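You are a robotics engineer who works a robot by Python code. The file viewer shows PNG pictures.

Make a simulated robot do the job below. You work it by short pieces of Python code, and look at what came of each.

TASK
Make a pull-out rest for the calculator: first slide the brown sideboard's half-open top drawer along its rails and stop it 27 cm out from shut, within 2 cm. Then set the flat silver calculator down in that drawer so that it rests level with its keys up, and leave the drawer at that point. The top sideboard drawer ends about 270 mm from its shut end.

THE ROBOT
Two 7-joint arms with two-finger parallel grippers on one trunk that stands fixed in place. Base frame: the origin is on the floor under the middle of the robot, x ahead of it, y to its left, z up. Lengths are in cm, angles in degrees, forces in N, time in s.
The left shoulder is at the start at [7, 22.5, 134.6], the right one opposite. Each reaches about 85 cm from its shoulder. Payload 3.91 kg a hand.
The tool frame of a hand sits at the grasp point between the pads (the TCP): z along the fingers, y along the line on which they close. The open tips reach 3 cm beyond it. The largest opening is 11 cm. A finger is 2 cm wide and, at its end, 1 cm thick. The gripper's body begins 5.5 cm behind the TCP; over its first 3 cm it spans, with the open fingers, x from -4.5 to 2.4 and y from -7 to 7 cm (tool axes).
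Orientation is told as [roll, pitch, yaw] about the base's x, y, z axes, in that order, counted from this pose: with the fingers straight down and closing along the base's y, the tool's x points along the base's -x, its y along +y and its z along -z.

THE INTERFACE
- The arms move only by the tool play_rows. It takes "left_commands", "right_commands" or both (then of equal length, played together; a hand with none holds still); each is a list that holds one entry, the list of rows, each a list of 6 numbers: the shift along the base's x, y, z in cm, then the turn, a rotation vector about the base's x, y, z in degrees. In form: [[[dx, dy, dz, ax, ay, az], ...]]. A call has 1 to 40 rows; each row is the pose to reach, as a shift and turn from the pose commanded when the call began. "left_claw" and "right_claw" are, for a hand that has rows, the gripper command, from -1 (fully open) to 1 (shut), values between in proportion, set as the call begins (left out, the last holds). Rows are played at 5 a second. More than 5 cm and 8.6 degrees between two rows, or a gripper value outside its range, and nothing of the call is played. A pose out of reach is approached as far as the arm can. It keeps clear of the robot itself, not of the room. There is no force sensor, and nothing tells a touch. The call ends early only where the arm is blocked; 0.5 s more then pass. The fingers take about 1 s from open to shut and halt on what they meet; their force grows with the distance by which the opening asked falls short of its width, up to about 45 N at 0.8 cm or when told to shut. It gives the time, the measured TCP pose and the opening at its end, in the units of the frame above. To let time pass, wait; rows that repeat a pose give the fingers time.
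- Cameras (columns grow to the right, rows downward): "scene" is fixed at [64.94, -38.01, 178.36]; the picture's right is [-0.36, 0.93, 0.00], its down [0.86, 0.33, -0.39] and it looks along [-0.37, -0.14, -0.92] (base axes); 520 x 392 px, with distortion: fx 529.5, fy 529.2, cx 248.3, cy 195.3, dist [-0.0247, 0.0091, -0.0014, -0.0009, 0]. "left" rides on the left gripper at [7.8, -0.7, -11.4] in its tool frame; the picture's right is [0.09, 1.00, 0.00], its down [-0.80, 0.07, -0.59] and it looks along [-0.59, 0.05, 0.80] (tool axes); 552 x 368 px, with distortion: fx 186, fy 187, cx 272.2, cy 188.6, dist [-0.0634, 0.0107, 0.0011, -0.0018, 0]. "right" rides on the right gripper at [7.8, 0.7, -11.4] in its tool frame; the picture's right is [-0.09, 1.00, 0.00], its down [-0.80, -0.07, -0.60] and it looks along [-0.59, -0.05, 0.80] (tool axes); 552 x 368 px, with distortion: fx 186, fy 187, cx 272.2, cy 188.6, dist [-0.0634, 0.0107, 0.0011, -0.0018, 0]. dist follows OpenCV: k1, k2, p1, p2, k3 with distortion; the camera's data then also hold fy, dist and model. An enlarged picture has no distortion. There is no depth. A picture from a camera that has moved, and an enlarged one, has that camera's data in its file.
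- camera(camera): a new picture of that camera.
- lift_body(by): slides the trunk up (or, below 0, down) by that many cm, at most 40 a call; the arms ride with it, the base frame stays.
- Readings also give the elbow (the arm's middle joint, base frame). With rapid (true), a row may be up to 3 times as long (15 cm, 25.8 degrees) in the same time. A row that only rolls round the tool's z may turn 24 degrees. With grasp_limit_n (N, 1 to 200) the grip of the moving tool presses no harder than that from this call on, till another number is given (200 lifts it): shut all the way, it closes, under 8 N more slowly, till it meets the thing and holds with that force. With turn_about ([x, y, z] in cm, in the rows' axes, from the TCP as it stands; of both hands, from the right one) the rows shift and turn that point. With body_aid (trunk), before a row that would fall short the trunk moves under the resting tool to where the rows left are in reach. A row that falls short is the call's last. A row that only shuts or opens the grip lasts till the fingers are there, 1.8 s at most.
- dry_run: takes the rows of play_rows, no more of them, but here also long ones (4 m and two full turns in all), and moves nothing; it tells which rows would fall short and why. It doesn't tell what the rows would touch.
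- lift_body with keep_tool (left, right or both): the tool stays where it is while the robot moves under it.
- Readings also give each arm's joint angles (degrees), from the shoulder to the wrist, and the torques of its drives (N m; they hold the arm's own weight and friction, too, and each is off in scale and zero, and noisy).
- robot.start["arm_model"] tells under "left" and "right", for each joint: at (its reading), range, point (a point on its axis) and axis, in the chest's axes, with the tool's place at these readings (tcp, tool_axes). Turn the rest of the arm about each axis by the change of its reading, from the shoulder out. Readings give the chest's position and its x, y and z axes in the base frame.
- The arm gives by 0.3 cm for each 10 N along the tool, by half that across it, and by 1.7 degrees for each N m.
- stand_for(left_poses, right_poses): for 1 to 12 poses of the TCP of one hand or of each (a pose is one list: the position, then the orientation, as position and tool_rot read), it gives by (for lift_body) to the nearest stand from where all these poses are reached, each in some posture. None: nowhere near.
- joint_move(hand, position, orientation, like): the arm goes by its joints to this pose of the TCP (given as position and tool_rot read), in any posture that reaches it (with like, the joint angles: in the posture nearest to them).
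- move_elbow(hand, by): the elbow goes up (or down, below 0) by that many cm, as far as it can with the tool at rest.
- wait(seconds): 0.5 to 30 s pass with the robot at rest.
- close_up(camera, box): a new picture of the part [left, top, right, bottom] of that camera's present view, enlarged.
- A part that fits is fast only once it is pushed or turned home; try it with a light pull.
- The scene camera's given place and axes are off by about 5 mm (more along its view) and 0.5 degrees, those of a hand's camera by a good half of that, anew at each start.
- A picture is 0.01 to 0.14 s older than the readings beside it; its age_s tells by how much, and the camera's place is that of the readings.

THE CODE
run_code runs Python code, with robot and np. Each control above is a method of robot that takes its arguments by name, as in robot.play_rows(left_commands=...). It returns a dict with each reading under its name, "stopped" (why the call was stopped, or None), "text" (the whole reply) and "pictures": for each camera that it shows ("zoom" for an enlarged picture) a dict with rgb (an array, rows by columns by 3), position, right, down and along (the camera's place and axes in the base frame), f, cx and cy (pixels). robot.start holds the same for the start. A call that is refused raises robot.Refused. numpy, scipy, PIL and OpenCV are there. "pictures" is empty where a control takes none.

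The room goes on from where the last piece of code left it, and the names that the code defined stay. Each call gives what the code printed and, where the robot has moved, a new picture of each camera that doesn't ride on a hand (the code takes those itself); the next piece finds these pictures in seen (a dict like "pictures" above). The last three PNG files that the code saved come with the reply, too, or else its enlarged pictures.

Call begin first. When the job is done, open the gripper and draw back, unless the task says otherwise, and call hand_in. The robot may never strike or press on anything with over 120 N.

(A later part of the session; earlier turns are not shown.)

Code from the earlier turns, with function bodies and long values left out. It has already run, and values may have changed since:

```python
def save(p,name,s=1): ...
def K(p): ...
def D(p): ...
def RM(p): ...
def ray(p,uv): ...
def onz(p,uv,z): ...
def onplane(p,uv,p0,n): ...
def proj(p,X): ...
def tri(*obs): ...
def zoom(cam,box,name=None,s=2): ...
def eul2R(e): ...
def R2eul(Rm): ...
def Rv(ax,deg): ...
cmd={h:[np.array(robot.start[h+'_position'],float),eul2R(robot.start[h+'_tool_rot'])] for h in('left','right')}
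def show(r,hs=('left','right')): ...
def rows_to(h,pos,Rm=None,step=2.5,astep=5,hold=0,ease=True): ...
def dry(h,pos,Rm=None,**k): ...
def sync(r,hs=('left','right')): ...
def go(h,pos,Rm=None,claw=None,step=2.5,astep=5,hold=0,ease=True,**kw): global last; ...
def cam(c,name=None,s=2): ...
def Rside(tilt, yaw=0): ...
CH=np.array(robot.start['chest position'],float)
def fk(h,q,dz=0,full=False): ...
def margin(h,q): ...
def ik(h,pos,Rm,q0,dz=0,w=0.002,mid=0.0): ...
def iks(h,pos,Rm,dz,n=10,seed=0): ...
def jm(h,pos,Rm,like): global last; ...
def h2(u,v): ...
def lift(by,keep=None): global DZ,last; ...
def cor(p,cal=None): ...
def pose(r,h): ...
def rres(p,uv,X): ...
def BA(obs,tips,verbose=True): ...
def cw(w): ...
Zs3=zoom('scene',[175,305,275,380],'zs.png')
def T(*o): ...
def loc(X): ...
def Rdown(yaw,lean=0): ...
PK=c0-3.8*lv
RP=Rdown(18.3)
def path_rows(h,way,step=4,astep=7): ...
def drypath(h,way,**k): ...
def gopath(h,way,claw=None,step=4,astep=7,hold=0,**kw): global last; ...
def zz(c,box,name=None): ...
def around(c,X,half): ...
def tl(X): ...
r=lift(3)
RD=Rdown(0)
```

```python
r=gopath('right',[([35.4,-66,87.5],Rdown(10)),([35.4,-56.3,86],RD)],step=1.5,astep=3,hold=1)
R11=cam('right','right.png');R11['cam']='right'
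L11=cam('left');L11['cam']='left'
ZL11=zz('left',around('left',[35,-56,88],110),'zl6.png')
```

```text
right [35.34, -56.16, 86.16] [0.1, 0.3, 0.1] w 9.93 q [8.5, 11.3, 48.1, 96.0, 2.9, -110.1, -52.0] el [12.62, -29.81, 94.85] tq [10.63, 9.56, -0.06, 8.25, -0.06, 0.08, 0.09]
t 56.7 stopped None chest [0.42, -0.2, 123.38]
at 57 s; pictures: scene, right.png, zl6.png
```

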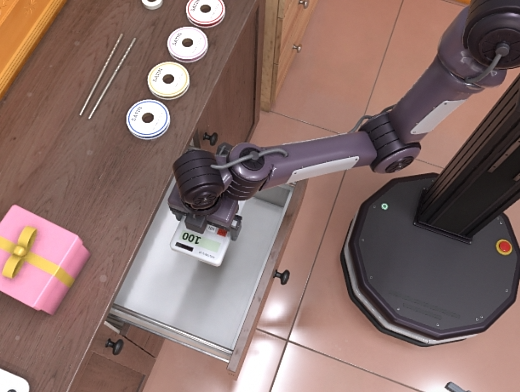

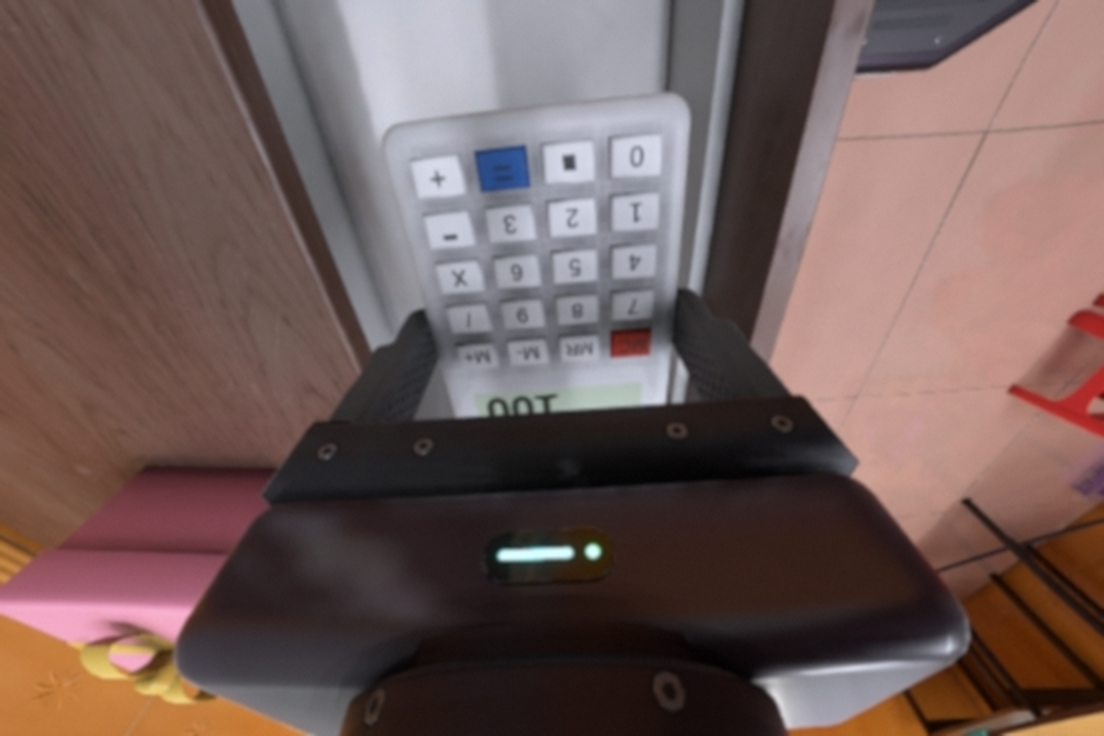

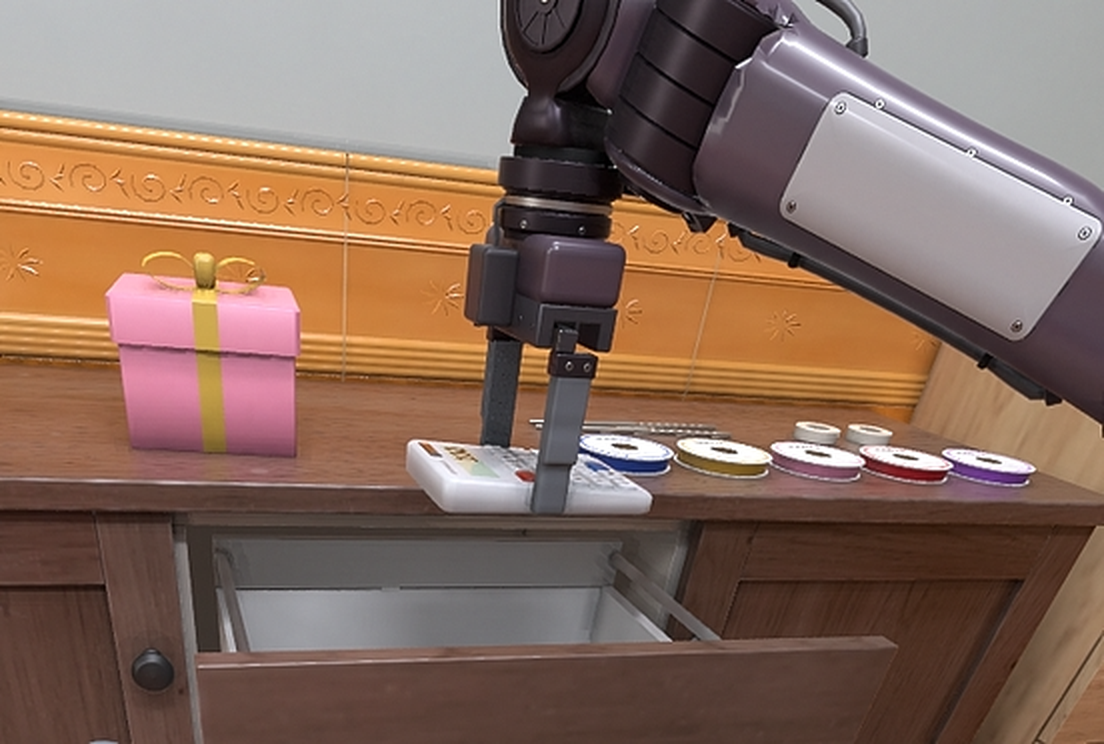

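```python
r=go('right',[35.4,-56.3,70],RD,step=1.5,hold=1)
P=fk('right',r['right_joint angles'],r['chest position'][2]-CH[2],True)[2];print(P[3:].round(1))
R12=cam('right','right.png');R12['cam']='right'
ZL12=zz('left',around('left',[30,-50,80],110),'zl6.png')
Zs12=zz('scene',[110,130,350,310],'zs6.png')
```

```text
right [35.43, -56.29, 69.86] [0.1, 0.3, 0.1] w 9.93 q [7.9, 9.1, 49.1, 72.6, 1.8, -84.5, -51.6] el [12.13, -28.53, 94.56] tq [9.56, 8.73, -0.2, 8.87, -0.1, 0.03, 0.08]
t 59.6 stopped None chest [0.41, -0.19, 123.38]
[[ 12.4 -28.8  94.5]
 [ 30.6 -50.3  89.8]
 [ 35.2 -56.2  89.1]
 [ 35.2 -56.2  83.6]]
at 60 s; pictures: scene, right.png, zl6.png, zs6.png
```

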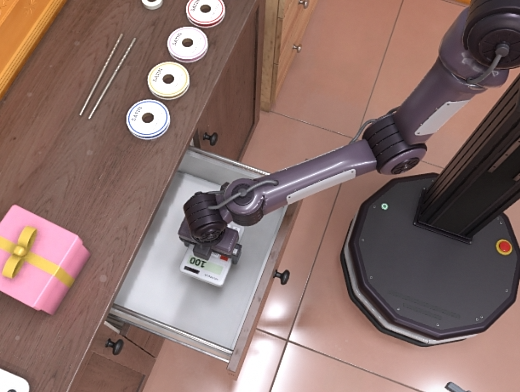

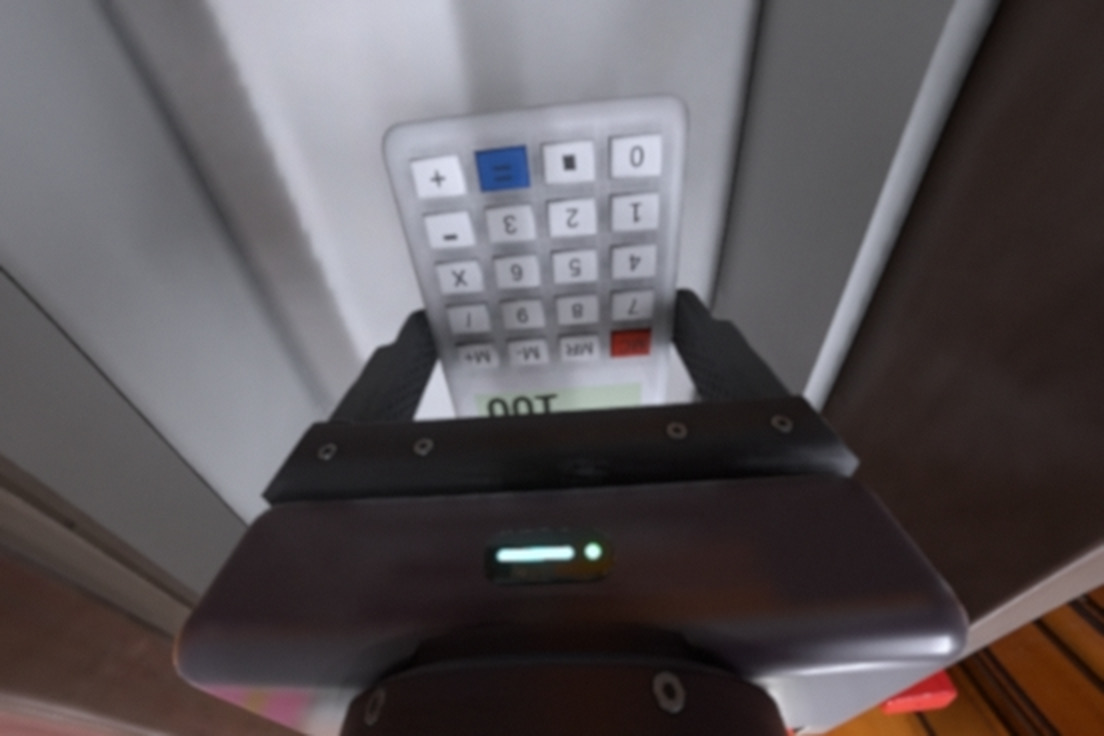

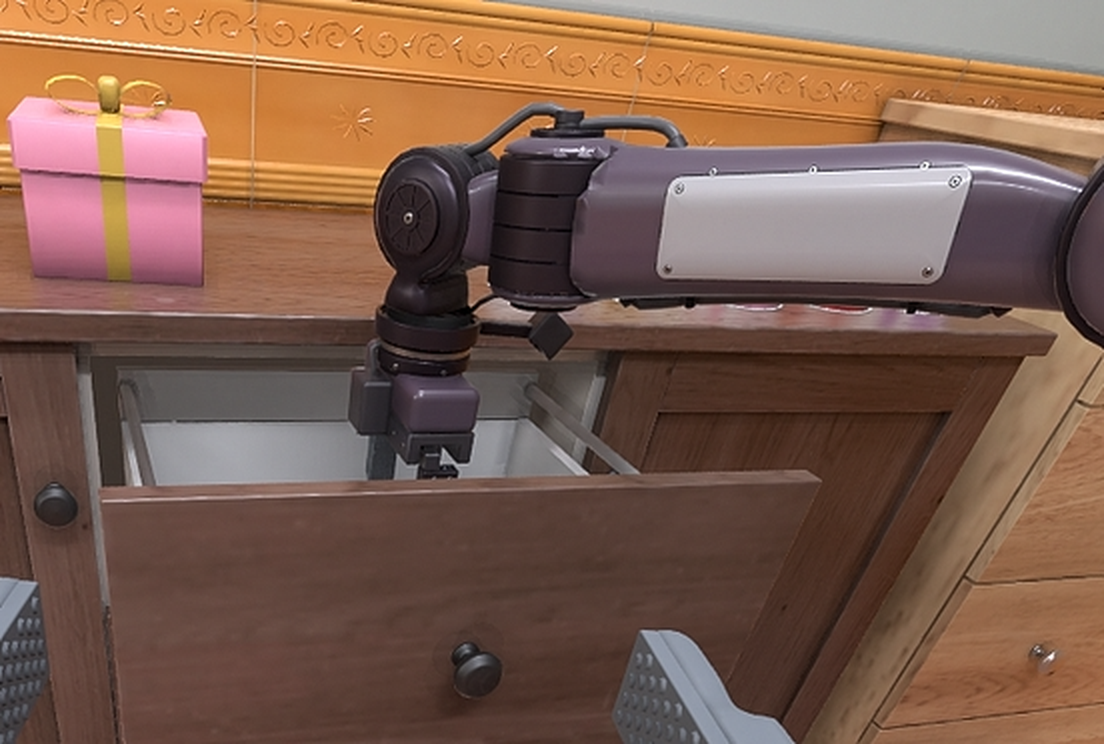

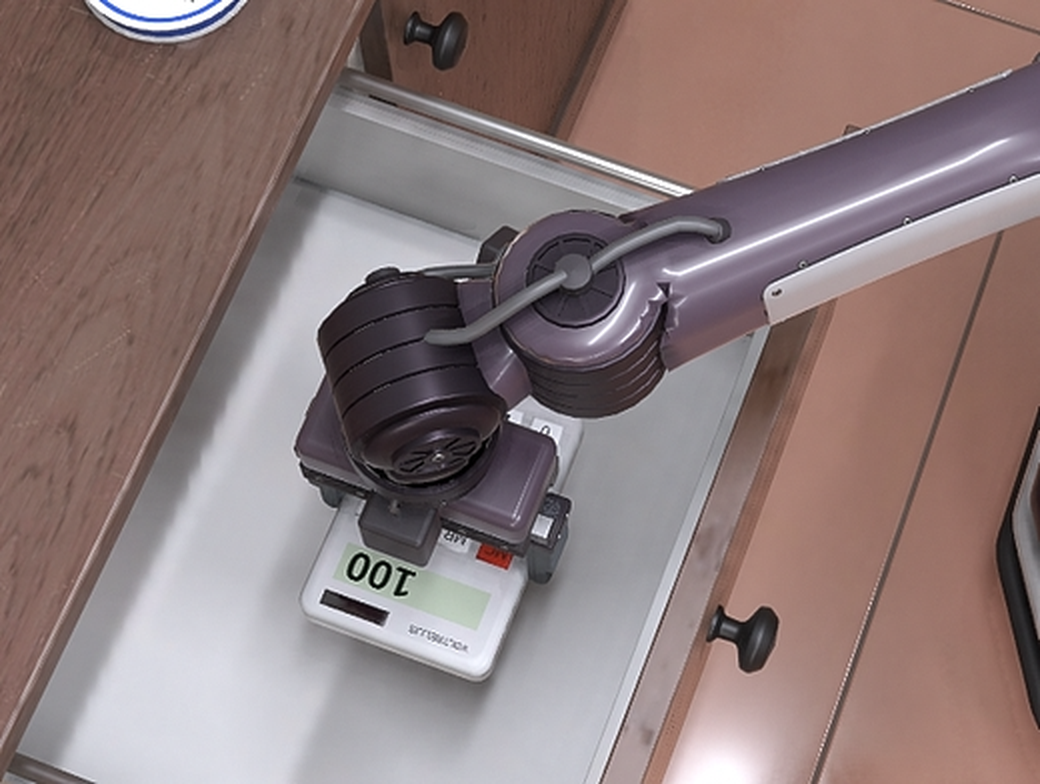

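```python
r=go('right',[35.4,-56.8,63.2],RD,step=1.0,hold=1)
P=fk('right',r['right_joint angles'],r['chest position'][2]-CH[2],True)[2];print(P[3:].round(1))
R13=cam('right','right.png');R13['cam']='right'
ZL12=zz('left',around('left',[28,-48,80],80),'zl6.png')
Zs13=zz('scene',[170,225,270,300],'zs6.png')
```

```text
right [35.49, -56.76, 63.28] [0.1, 0.3, 0.1] w 9.93 q [11.6, 12.2, 49.7, 55.4, 3.9, -72.0, -54.5] el [14.1, -30.34, 95.25] tq [10.97, 9.7, -0.64, 8.06, -0.02, 0.01, 0.1]
t 61.6 stopped None chest [0.51, -0.02, 123.66]
[[ 14.1 -30.4  95.5]
 [ 31.1 -50.8  84.9]
 [ 35.2 -56.6  82.6]
 [ 35.2 -56.6  77.1]]
at 62 s; pictures: scene, right.png, zl6.png, zs6.png
```

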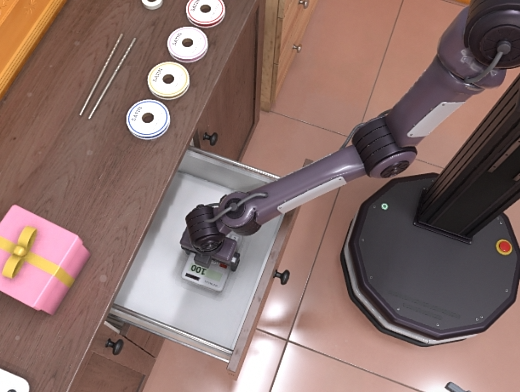

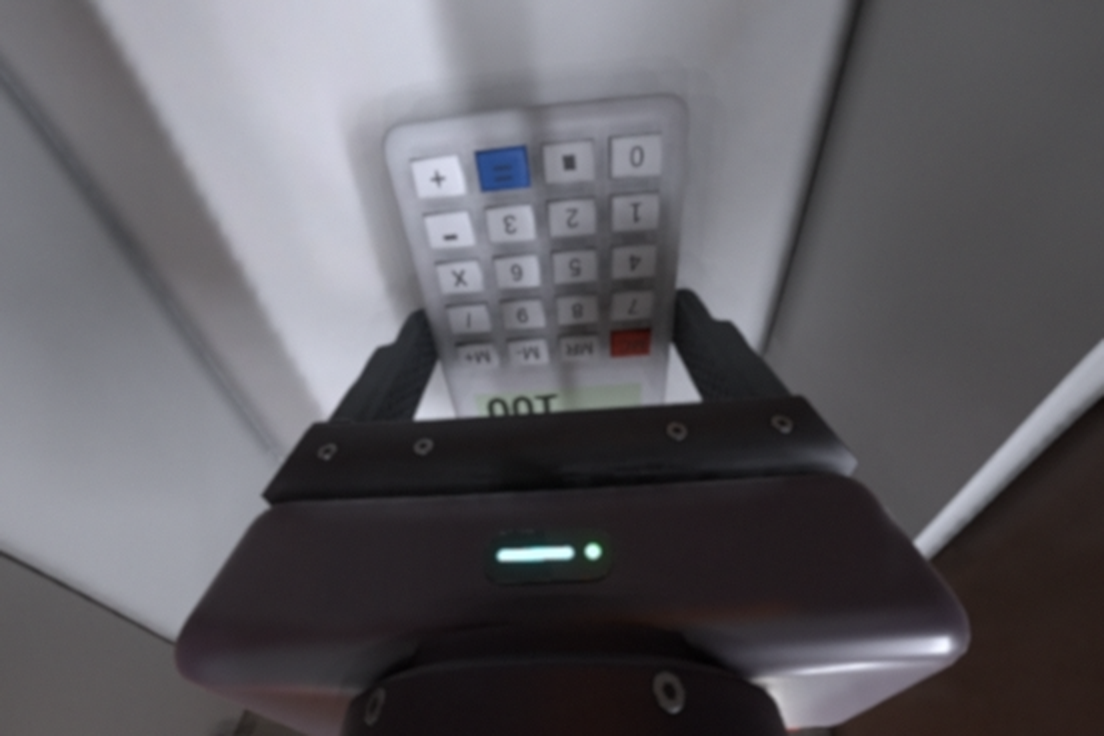

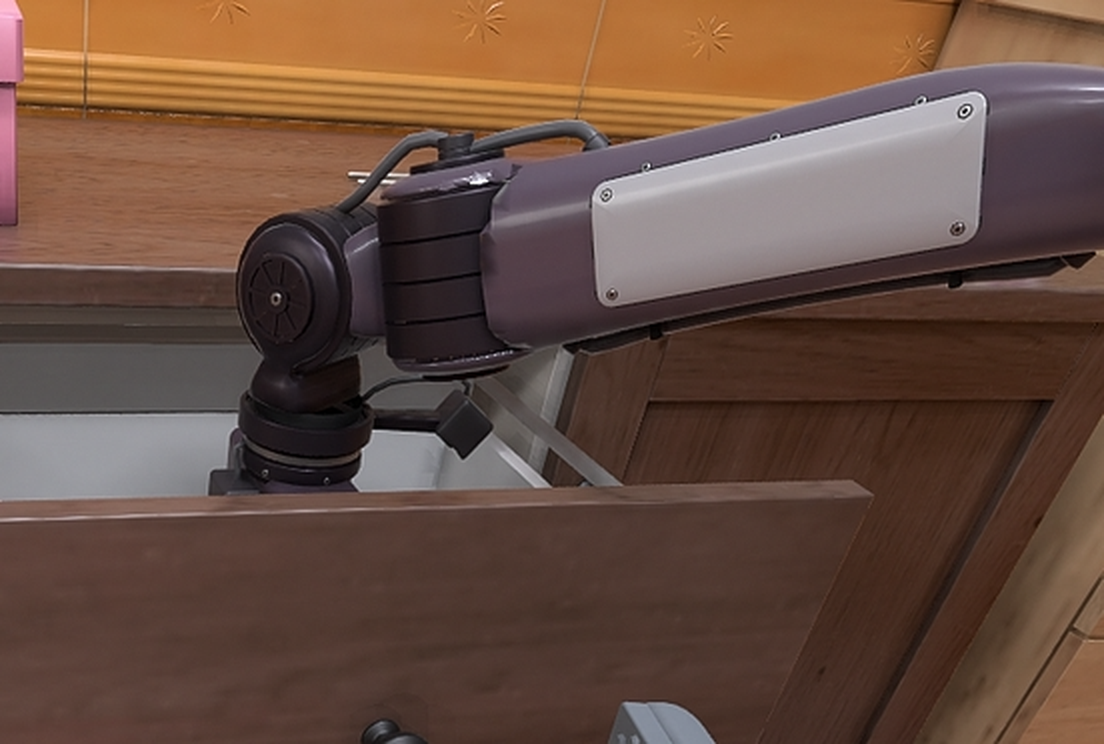

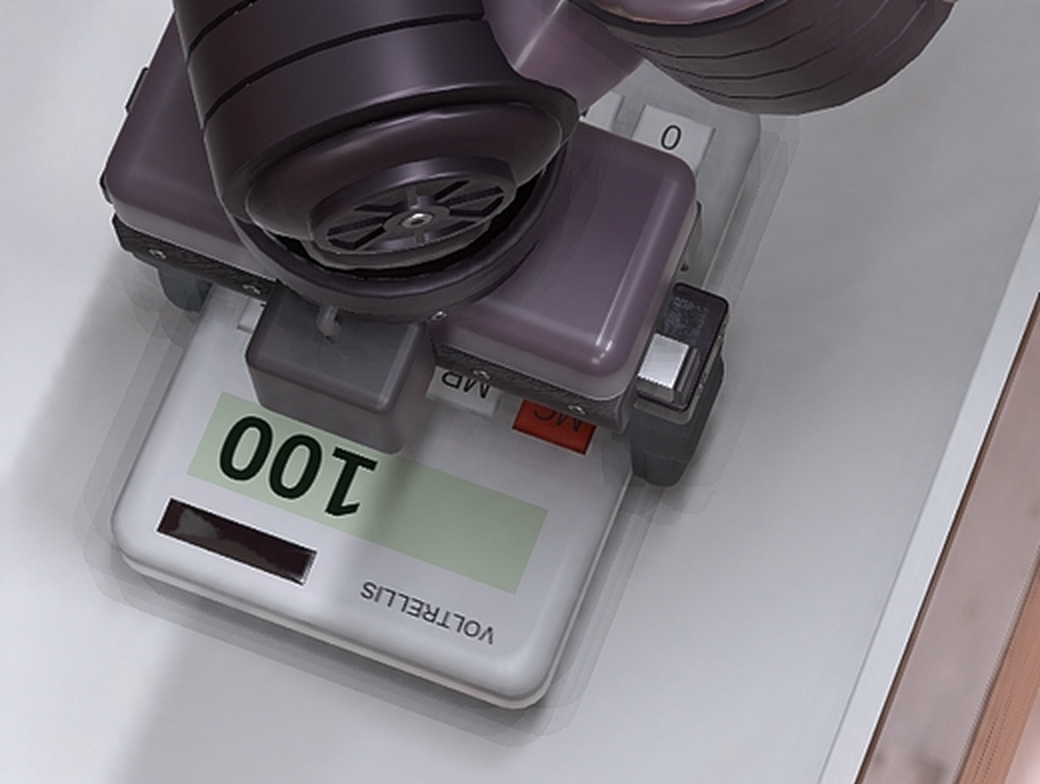

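```python
def Fz(r,t0):
    q=np.array(r['right_joint angles']);dz=r['chest position'][2]-CH[2]
    J=np.array([(fk('right',q+np.eye(7)[i]*.01,dz)[0]-fk('right',q,dz)[0])/100/np.radians(.01) for i in range(7)])
    return np.linalg.lstsq(J,-(np.array(r['right_joint torques'])-t0),rcond=None)[0]
r=go('right',[35.4,-56.8,62.5],RD,step=0.35,hold=1);t0=np.array(r['right_joint torques'])
for z in (62.2,61.9,61.6,61.35):
    r=go('right',[35.4,-56.8,z],RD,step=0.35,hold=1);F=Fz(r,t0);print(z,'F',F)
    if F[2]>6: break
Zs14=zz('scene',[170,225,270,300],'zs6.png')
ZR14=zz('right',[165,40,385,187],'zr6.png')
```

```text
right [35.46, -56.65, 62.45] [0.1, 0.3, 0.1] w 9.93 q [12.0, 12.7, 49.7, 53.3, 3.7, -70.6, -54.4] el [14.17, -30.54, 95.65] tq [10.63, 9.63, -0.75, 8.54, -0.03, 0.07, 0.13]
t 62.4 stopped None chest [0.51, -0.03, 123.66]
right [35.31, -56.63, 62.23] [0.1, 0.3, 0.1] w 9.93 q [12.3, 13.0, 49.6, 52.3, 3.7, -70.0, -54.3] el [14.38, -30.87, 95.81] tq [10.86, 9.56, -0.71, 8.21, -0.06, 0.04, 0.11]
t 62.9 stopped None chest [0.52, -0.03, 123.66]
62.2 F [-0.59  0.3   0.95]
right [35.38, -56.66, 61.9] [0.1, 0.3, 0.1] w 9.93 q [12.5, 13.2, 49.5, 51.4, 3.6, -69.4, -54.3] el [14.65, -31.01, 95.75] tq [11.02, 9.13, -0.95, 7.88, 0.09, 0.05, 0.13]
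t 63.5 stopped None chest [0.52, -0.04, 123.66]
61.9 F [-1.24  0.18  2.  ]
right [35.4, -56.62, 61.65] [0.1, 0.3, 0.1] w 9.93 q [12.6, 13.3, 49.6, 50.8, 3.5, -68.9, -54.2] el [14.49, -31.18, 95.67] tq [10.85, 9.76, -0.68, 8.27, -0.02, -0.04, 0.07]
t 64.1 stopped None chest [0.51, -0.04, 123.66]
61.6 F [-0.25  0.2   0.34]
right [35.35, -56.7, 61.32] [0.1, 0.3, 0.1] w 9.93 q [12.7, 13.5, 49.7, 50.0, 3.4, -68.4, -54.3] el [14.71, -30.99, 95.8] tq [10.06, 9.16, -0.31, 8.42, -0.06, 0.08, 0.11]
t 64.6 stopped None chest [0.52, -0.04, 123.66]
61.35 F [ 0.7  -0.33  0.35]
at 65 s; pictures: scene, zs6.png, zr6.png
```

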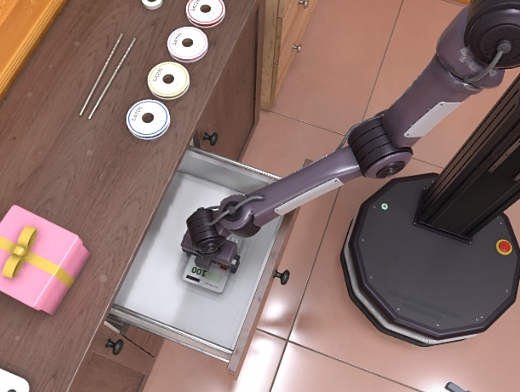

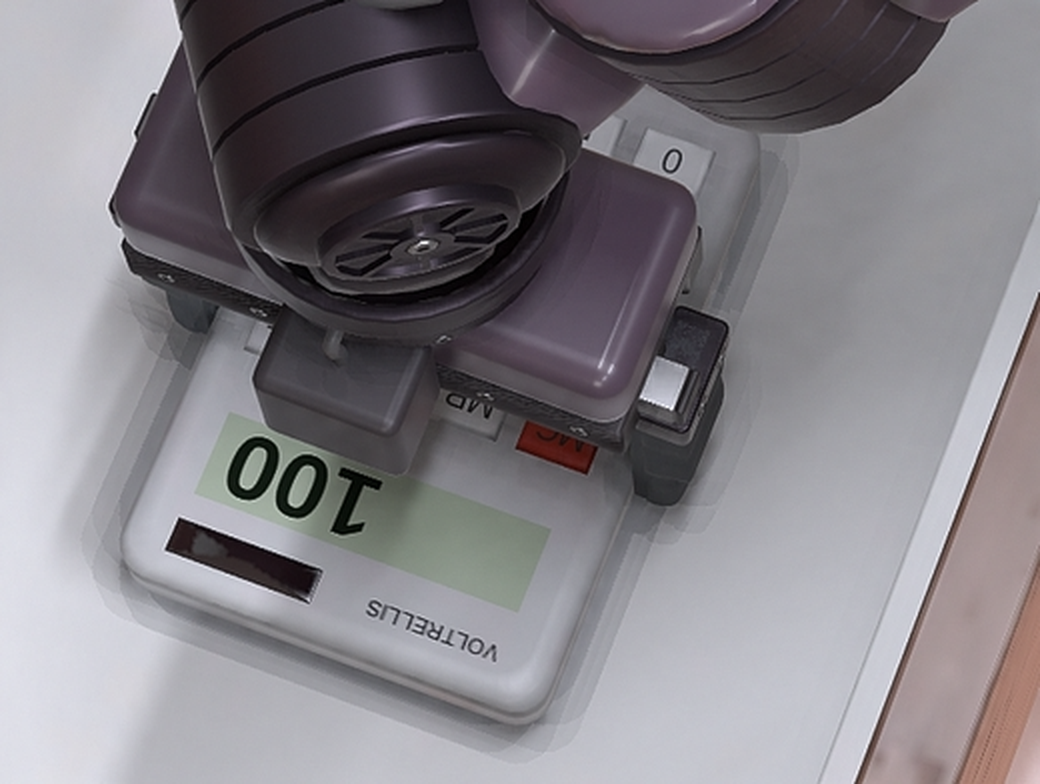

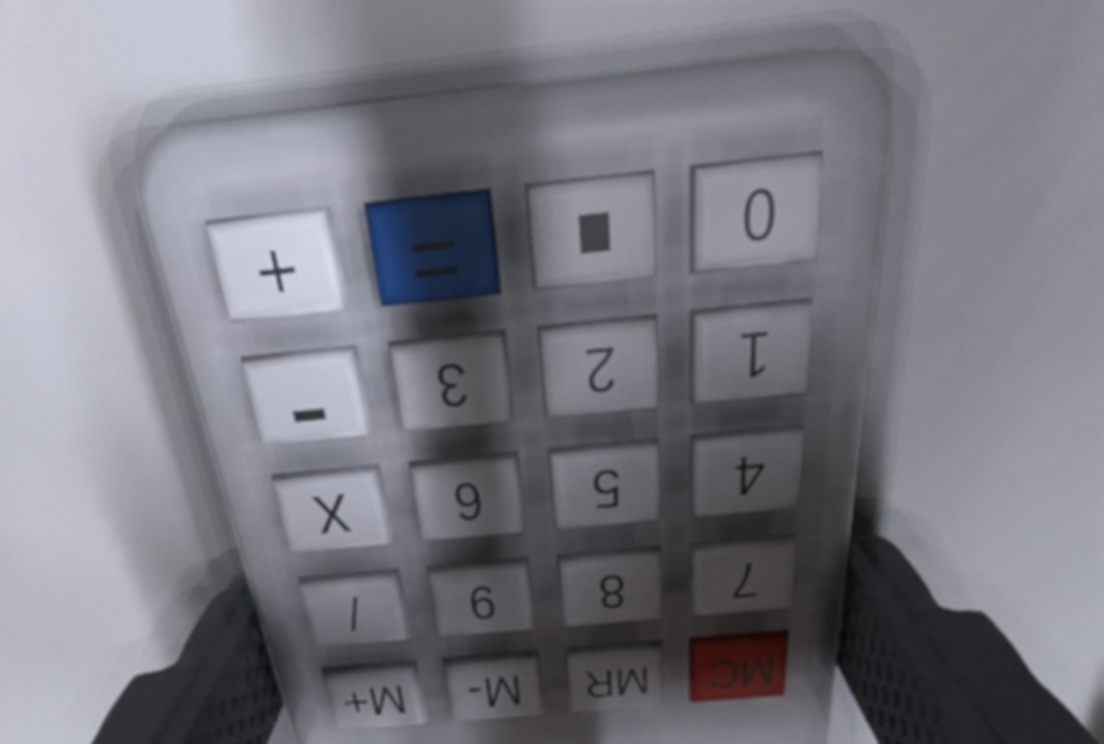

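```python
for z in (61.1,60.85,60.6):
    r=go('right',[35.4,-56.8,z],RD,step=0.35,hold=1);F=Fz(r,t0);print(z,'F',F)
    if F[2]>4: break
Zs14=zz('scene',[170,225,270,300],'zs6.png')
ZR14=zz('right',[165,40,385,187],'zr6.png')
```

```text
right [35.38, -56.77, 61.11] [0.1, 0.3, 0.1] w 9.93 q [13.0, 13.8, 49.6, 49.0, 3.4, -67.8, -54.2] el [14.89, -30.97, 95.66] tq [10.58, 9.31, -0.34, 8.1, -0.05, 0.04, 0.09]
t 65.1 stopped None chest [0.52, -0.04, 123.66]
61.1 F [-0.2   0.17  1.23]
right [35.23, -56.72, 60.81] [0.1, 0.3, 0.1] w 9.93 q [13.2, 14.1, 49.6, 48.0, 3.3, -67.2, -54.2] el [15.05, -31.12, 95.92] tq [10.03, 9.34, -0.45, 8.13, -0.07, 0.07, 0.05]
t 65.6 stopped None chest [0.52, -0.04, 123.66]
60.85 F [0.41 0.21 1.27]
right [35.26, -56.74, 60.77] [0.0, 0.2, 0.1] w 9.93 q [13.5, 14.4, 49.6, 47.3, 3.2, -66.8, -54.1] el [14.75, -31.41, 95.98] tq [8.85, 8.04, -0.45, 6.89, -0.03, 0.26, 0.1]
t 66.1 stopped None chest [0.52, -0.22, 123.62]
60.6 F [0.   0.81 6.18]
at 66 s; pictures: scene, zs6.png, zr6.png
```

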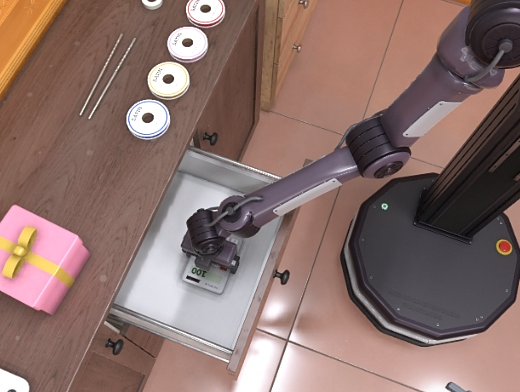

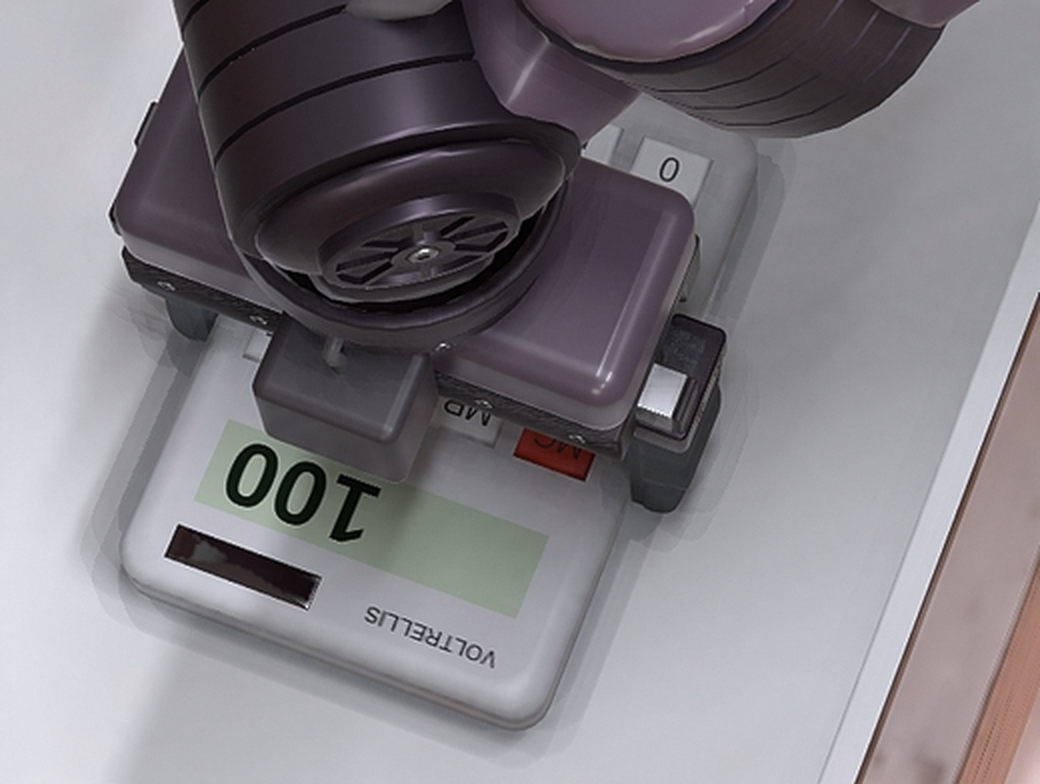

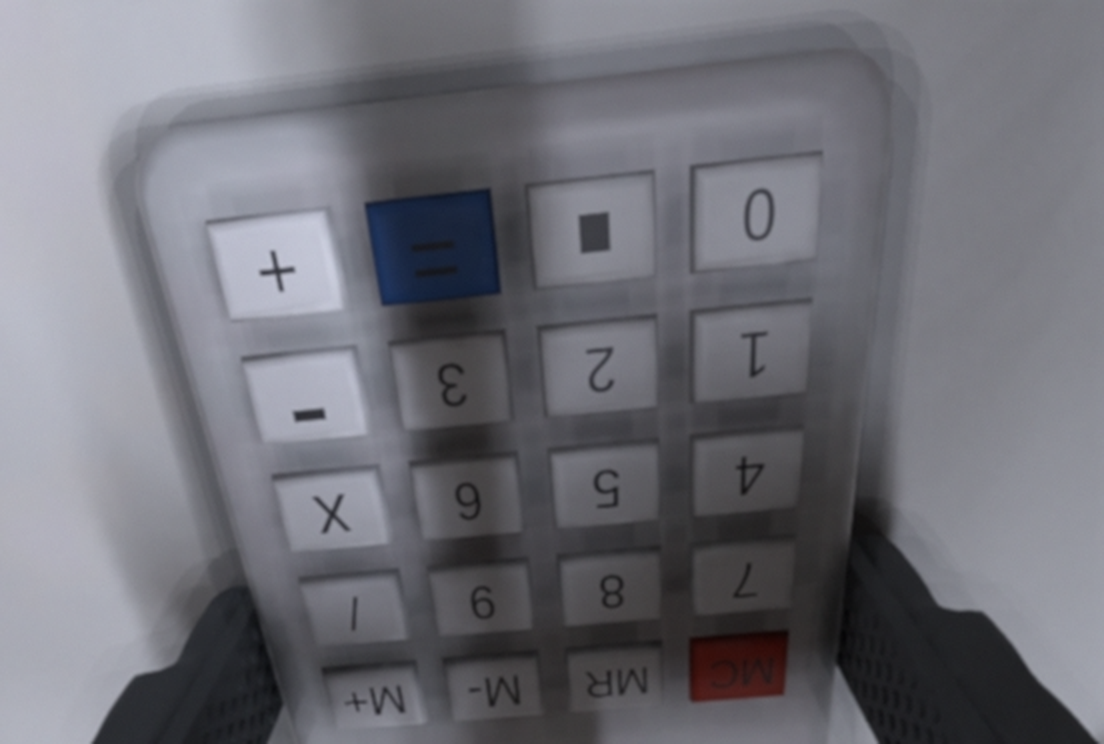

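```python
r=go('right',[35.38,-56.8,60.7],RD,hold=0)
r=go('right',[35.38,-56.8,60.7],RD,claw=-1,hold=6)
ZR15=zz('right',[165,40,385,187],'zr15.png')
r=go('right',[35.38,-56.75,64.5],RD,step=0.6,hold=1)
ZR16=zz('right',[165,40,385,187],'zr6.png')
```

```text
right [35.27, -56.74, 60.77] [0.0, 0.2, 0.1] w 9.93 q [13.4, 14.3, 49.6, 47.5, 3.2, -66.9, -54.1] el [14.75, -31.41, 95.98] tq [9.64, 7.99, -0.18, 6.73, -0.2, -0.13, 0.08]
t 66.4 stopped None chest [0.53, -0.25, 123.61]
right [35.39, -56.67, 60.69] [0.1, 0.2, 0.1] w 11.0 q [13.4, 14.2, 49.5, 47.4, 3.3, -66.8, -54.1] el [14.62, -31.49, 95.95] tq [10.38, 9.29, -0.57, 7.44, 0.0, 0.0, 0.1]
t 68.4 stopped None chest [0.58, -0.01, 123.54]
right [35.36, -56.73, 64.58] [0.0, 0.2, 0.1] w 11.0 q [10.7, 11.5, 49.6, 59.0, 3.4, -74.5, -54.0] el [13.58, -29.85, 95.0] tq [9.96, 8.95, -0.17, 7.4, -0.09, 0.05, 0.07]
t 70.1 stopped None chest [0.57, -0.0, 123.54]
at 70 s; pictures: scene, zr15.png, zr6.png
```

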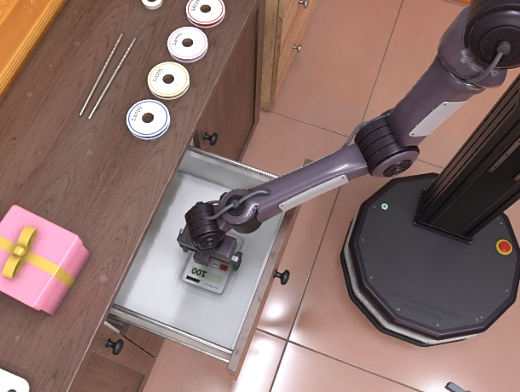

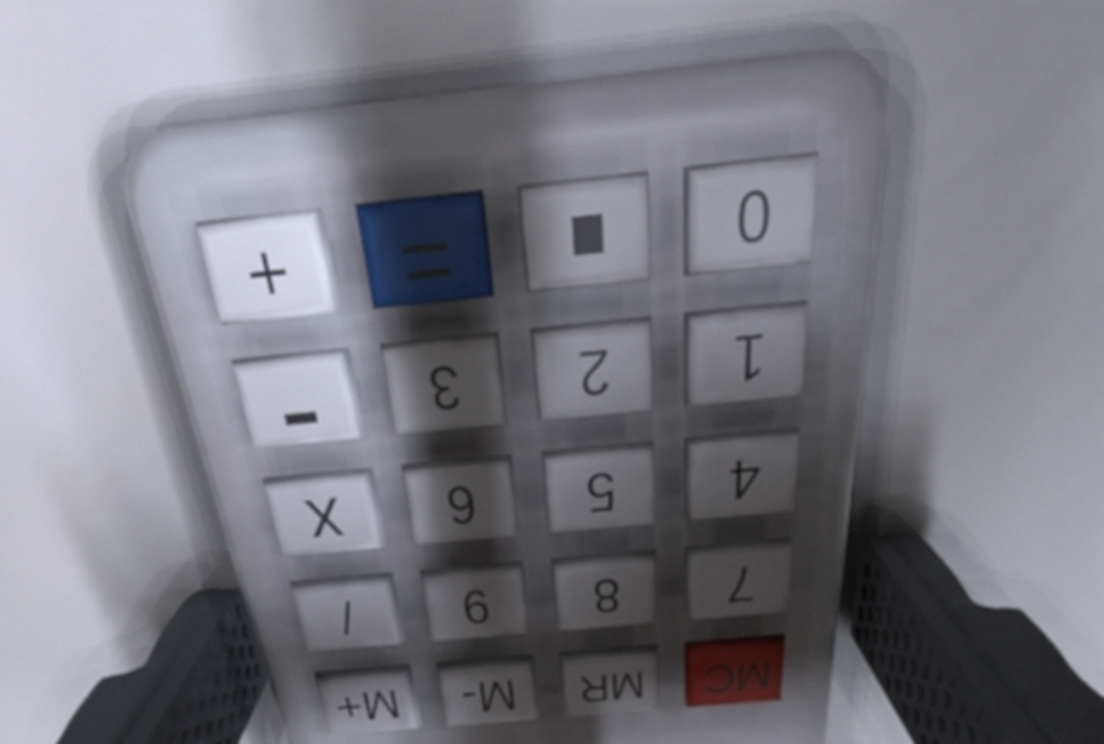

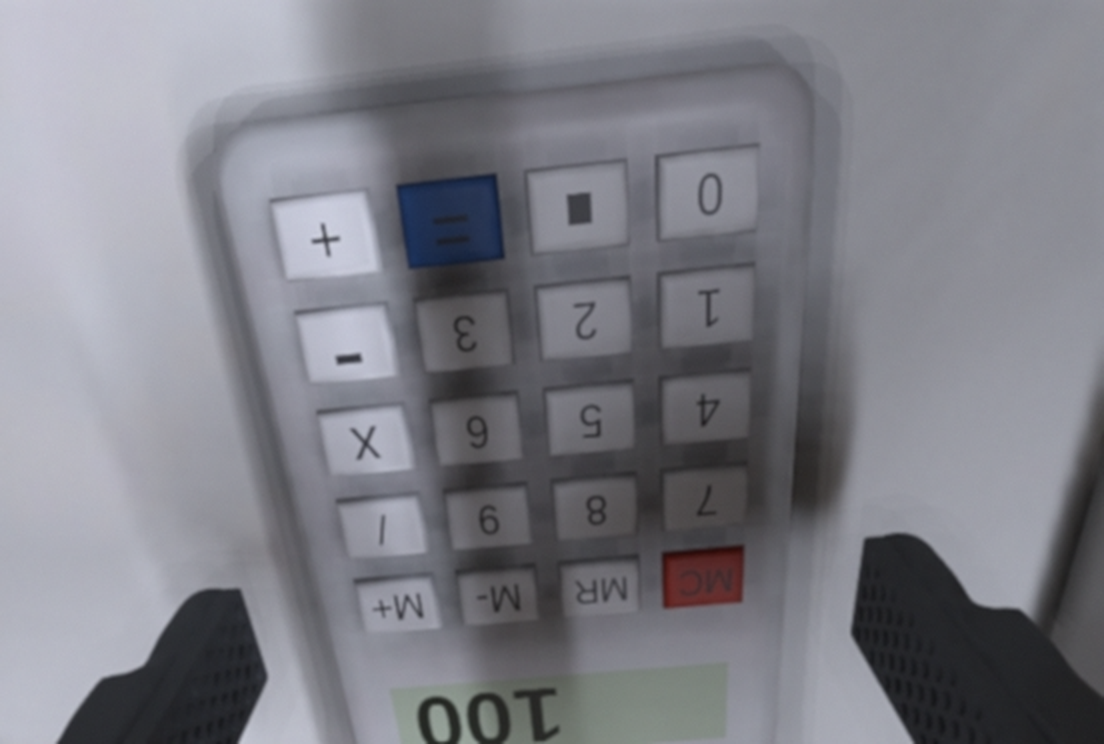

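```python
r=go('right',[35.4,-56.3,80],RD,step=1.5)
r=lift(16)
drypath('right',[([35.4,-45,97],Rdown(0))])
Zs20=zz('scene',[175,305,275,380],'zs.png')
R20=cam('right','right.png');R20['cam']='right'
```

```text
right [35.55, -56.3, 80.1] [0.1, 0.2, 0.1] w 11.0 q [7.2, 9.3, 48.4, 88.9, 3.6, -100.6, -52.6] el [12.18, -28.83, 94.53] tq [9.72, 8.99, -0.48, 8.4, -0.02, -0.03, 0.11]
t 72.8 stopped None chest [0.57, -0.0, 123.54]
left [54.97, -7.9, 105.09] [1.0, 84.8, 75.8] w 11.0 q [62.8, 11.6, -97.7, 42.1, -12.7, 69.9, -131.9] el [33.42, 26.36, 125.76] tq [18.63, -1.42, 6.54, 1.46, 1.15, 0.55, -0.08]
right [35.47, -56.23, 95.95] [0.1, 0.3, 0.1] w 11.0 q [7.1, 9.4, 48.1, 88.9, 4.7, -100.6, -53.4] el [11.72, -29.04, 110.41] tq [9.77, 8.92, -0.25, 8.62, -0.04, -0.1, 0.12]
t 75.3 stopped None chest [0.62, -0.27, 139.62]
3 every row is in reach
at 75 s; pictures: scene, zs.png, right.png
```

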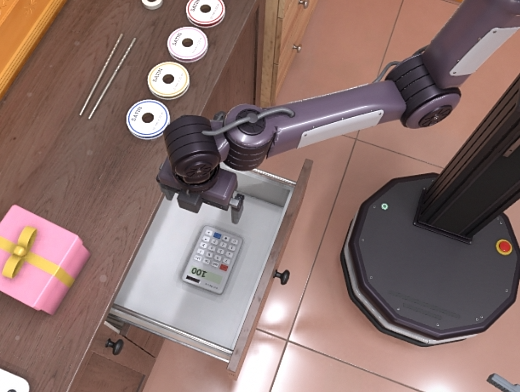

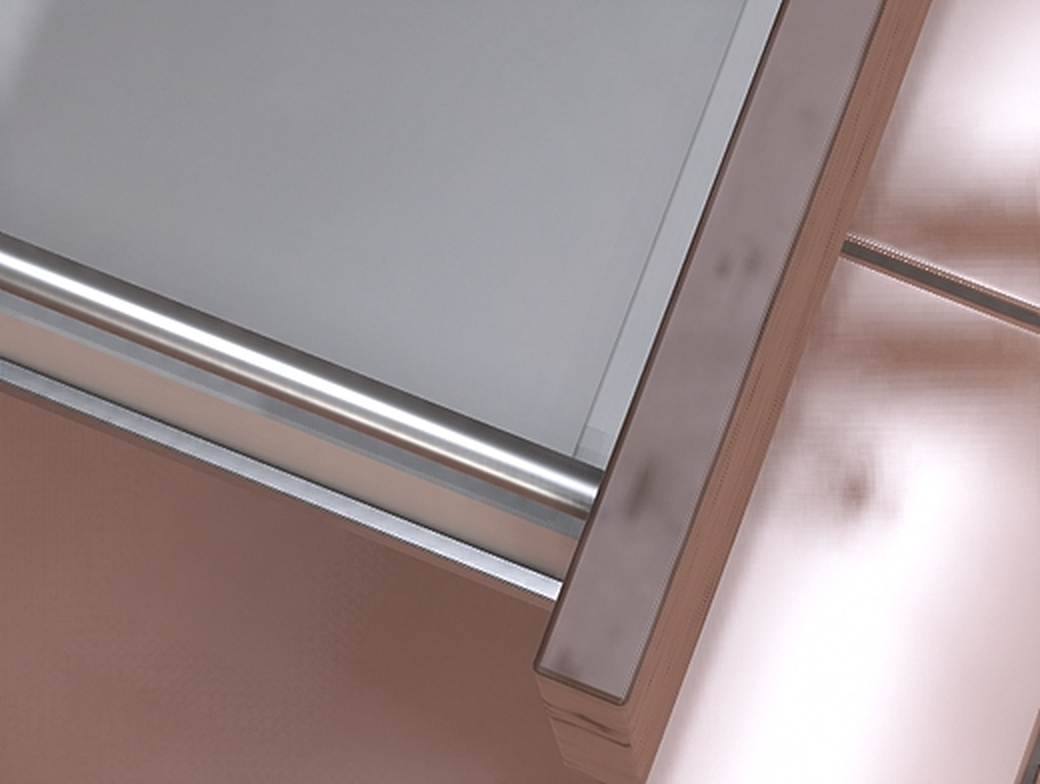

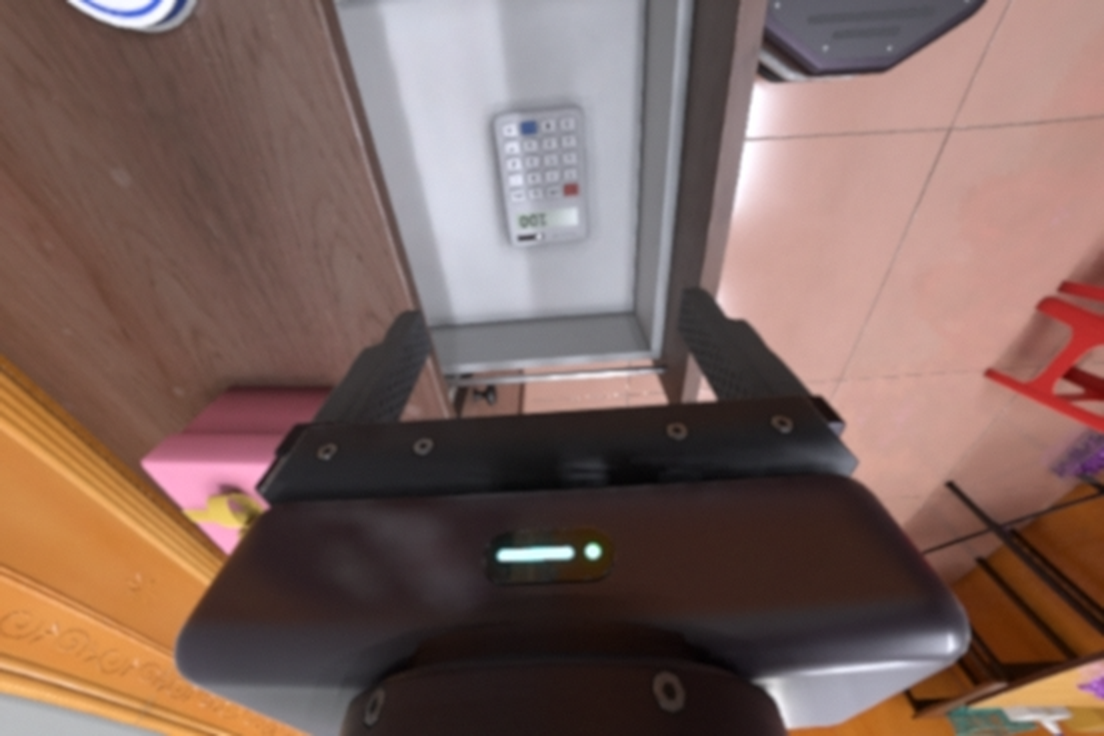

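```python
r=go('right',[37,-46,96],RD,step=2)
robot.wait(seconds=2)
Zs21=zz('scene',[95,290,255,392],'zs.png')
Zs22=zz('scene',[175,305,275,380])
print('same picture as after the pull:',np.abs(Zs22['rgb'][300:380,250:330].astype(float)-Zs3['rgb'][300:380,250:330]).mean())
FA3=onz(cor(Zs20),h2(626,704),77.43);print('out from shut',FA3[1]+69.05)
Zs23=zz('scene',[160,215,270,298],'zs6.png')
```

```text
right [37.02, -45.83, 95.98] [0.0, 0.2, 0.0] w 11.0 q [-0.9, 1.5, 35.5, 102.0, 7.5, -102.2, -42.9] el [8.4, -24.39, 109.36] tq [9.13, 5.66, 0.19, 7.9, -0.06, -0.05, 0.08]
t 77.0 stopped None chest [0.48, -0.03, 139.49]
same picture as after the pull: 5.06125
out from shut 26.93159859643462
at 79 s; pictures: scene, zs.png, zs6.png
```

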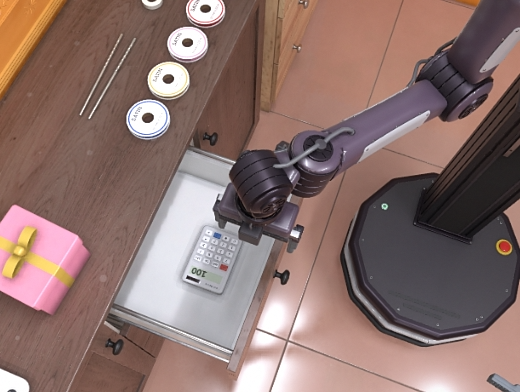

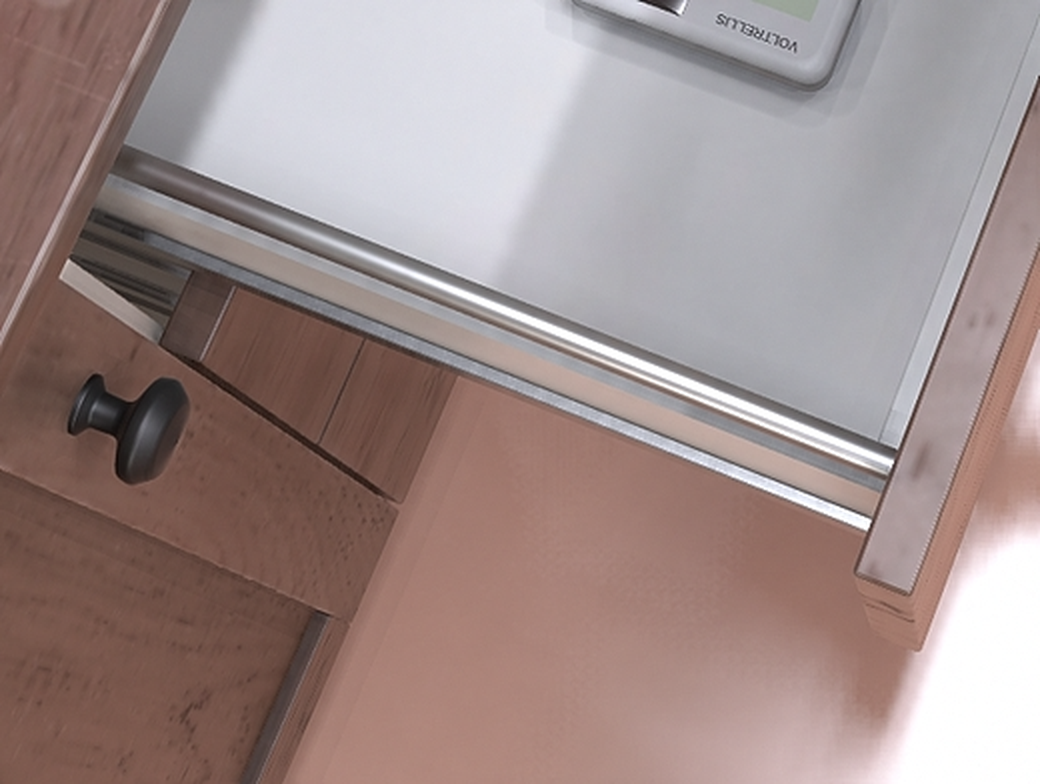

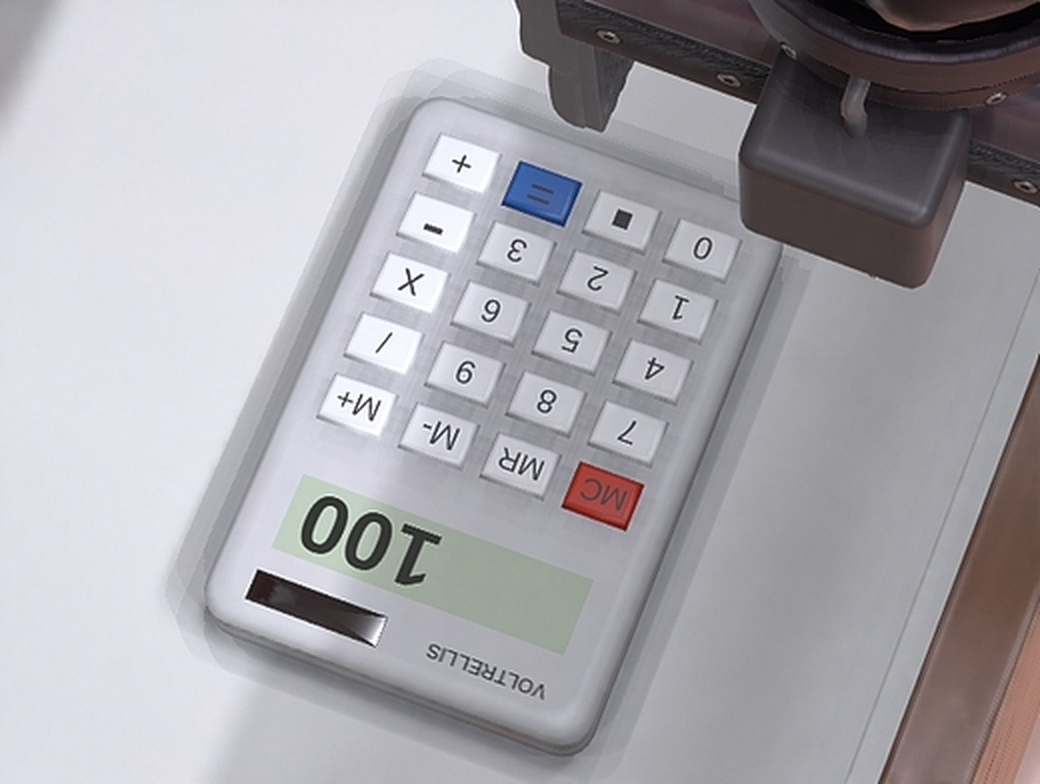

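Request:
hand_in()

```text
Handed in.
```

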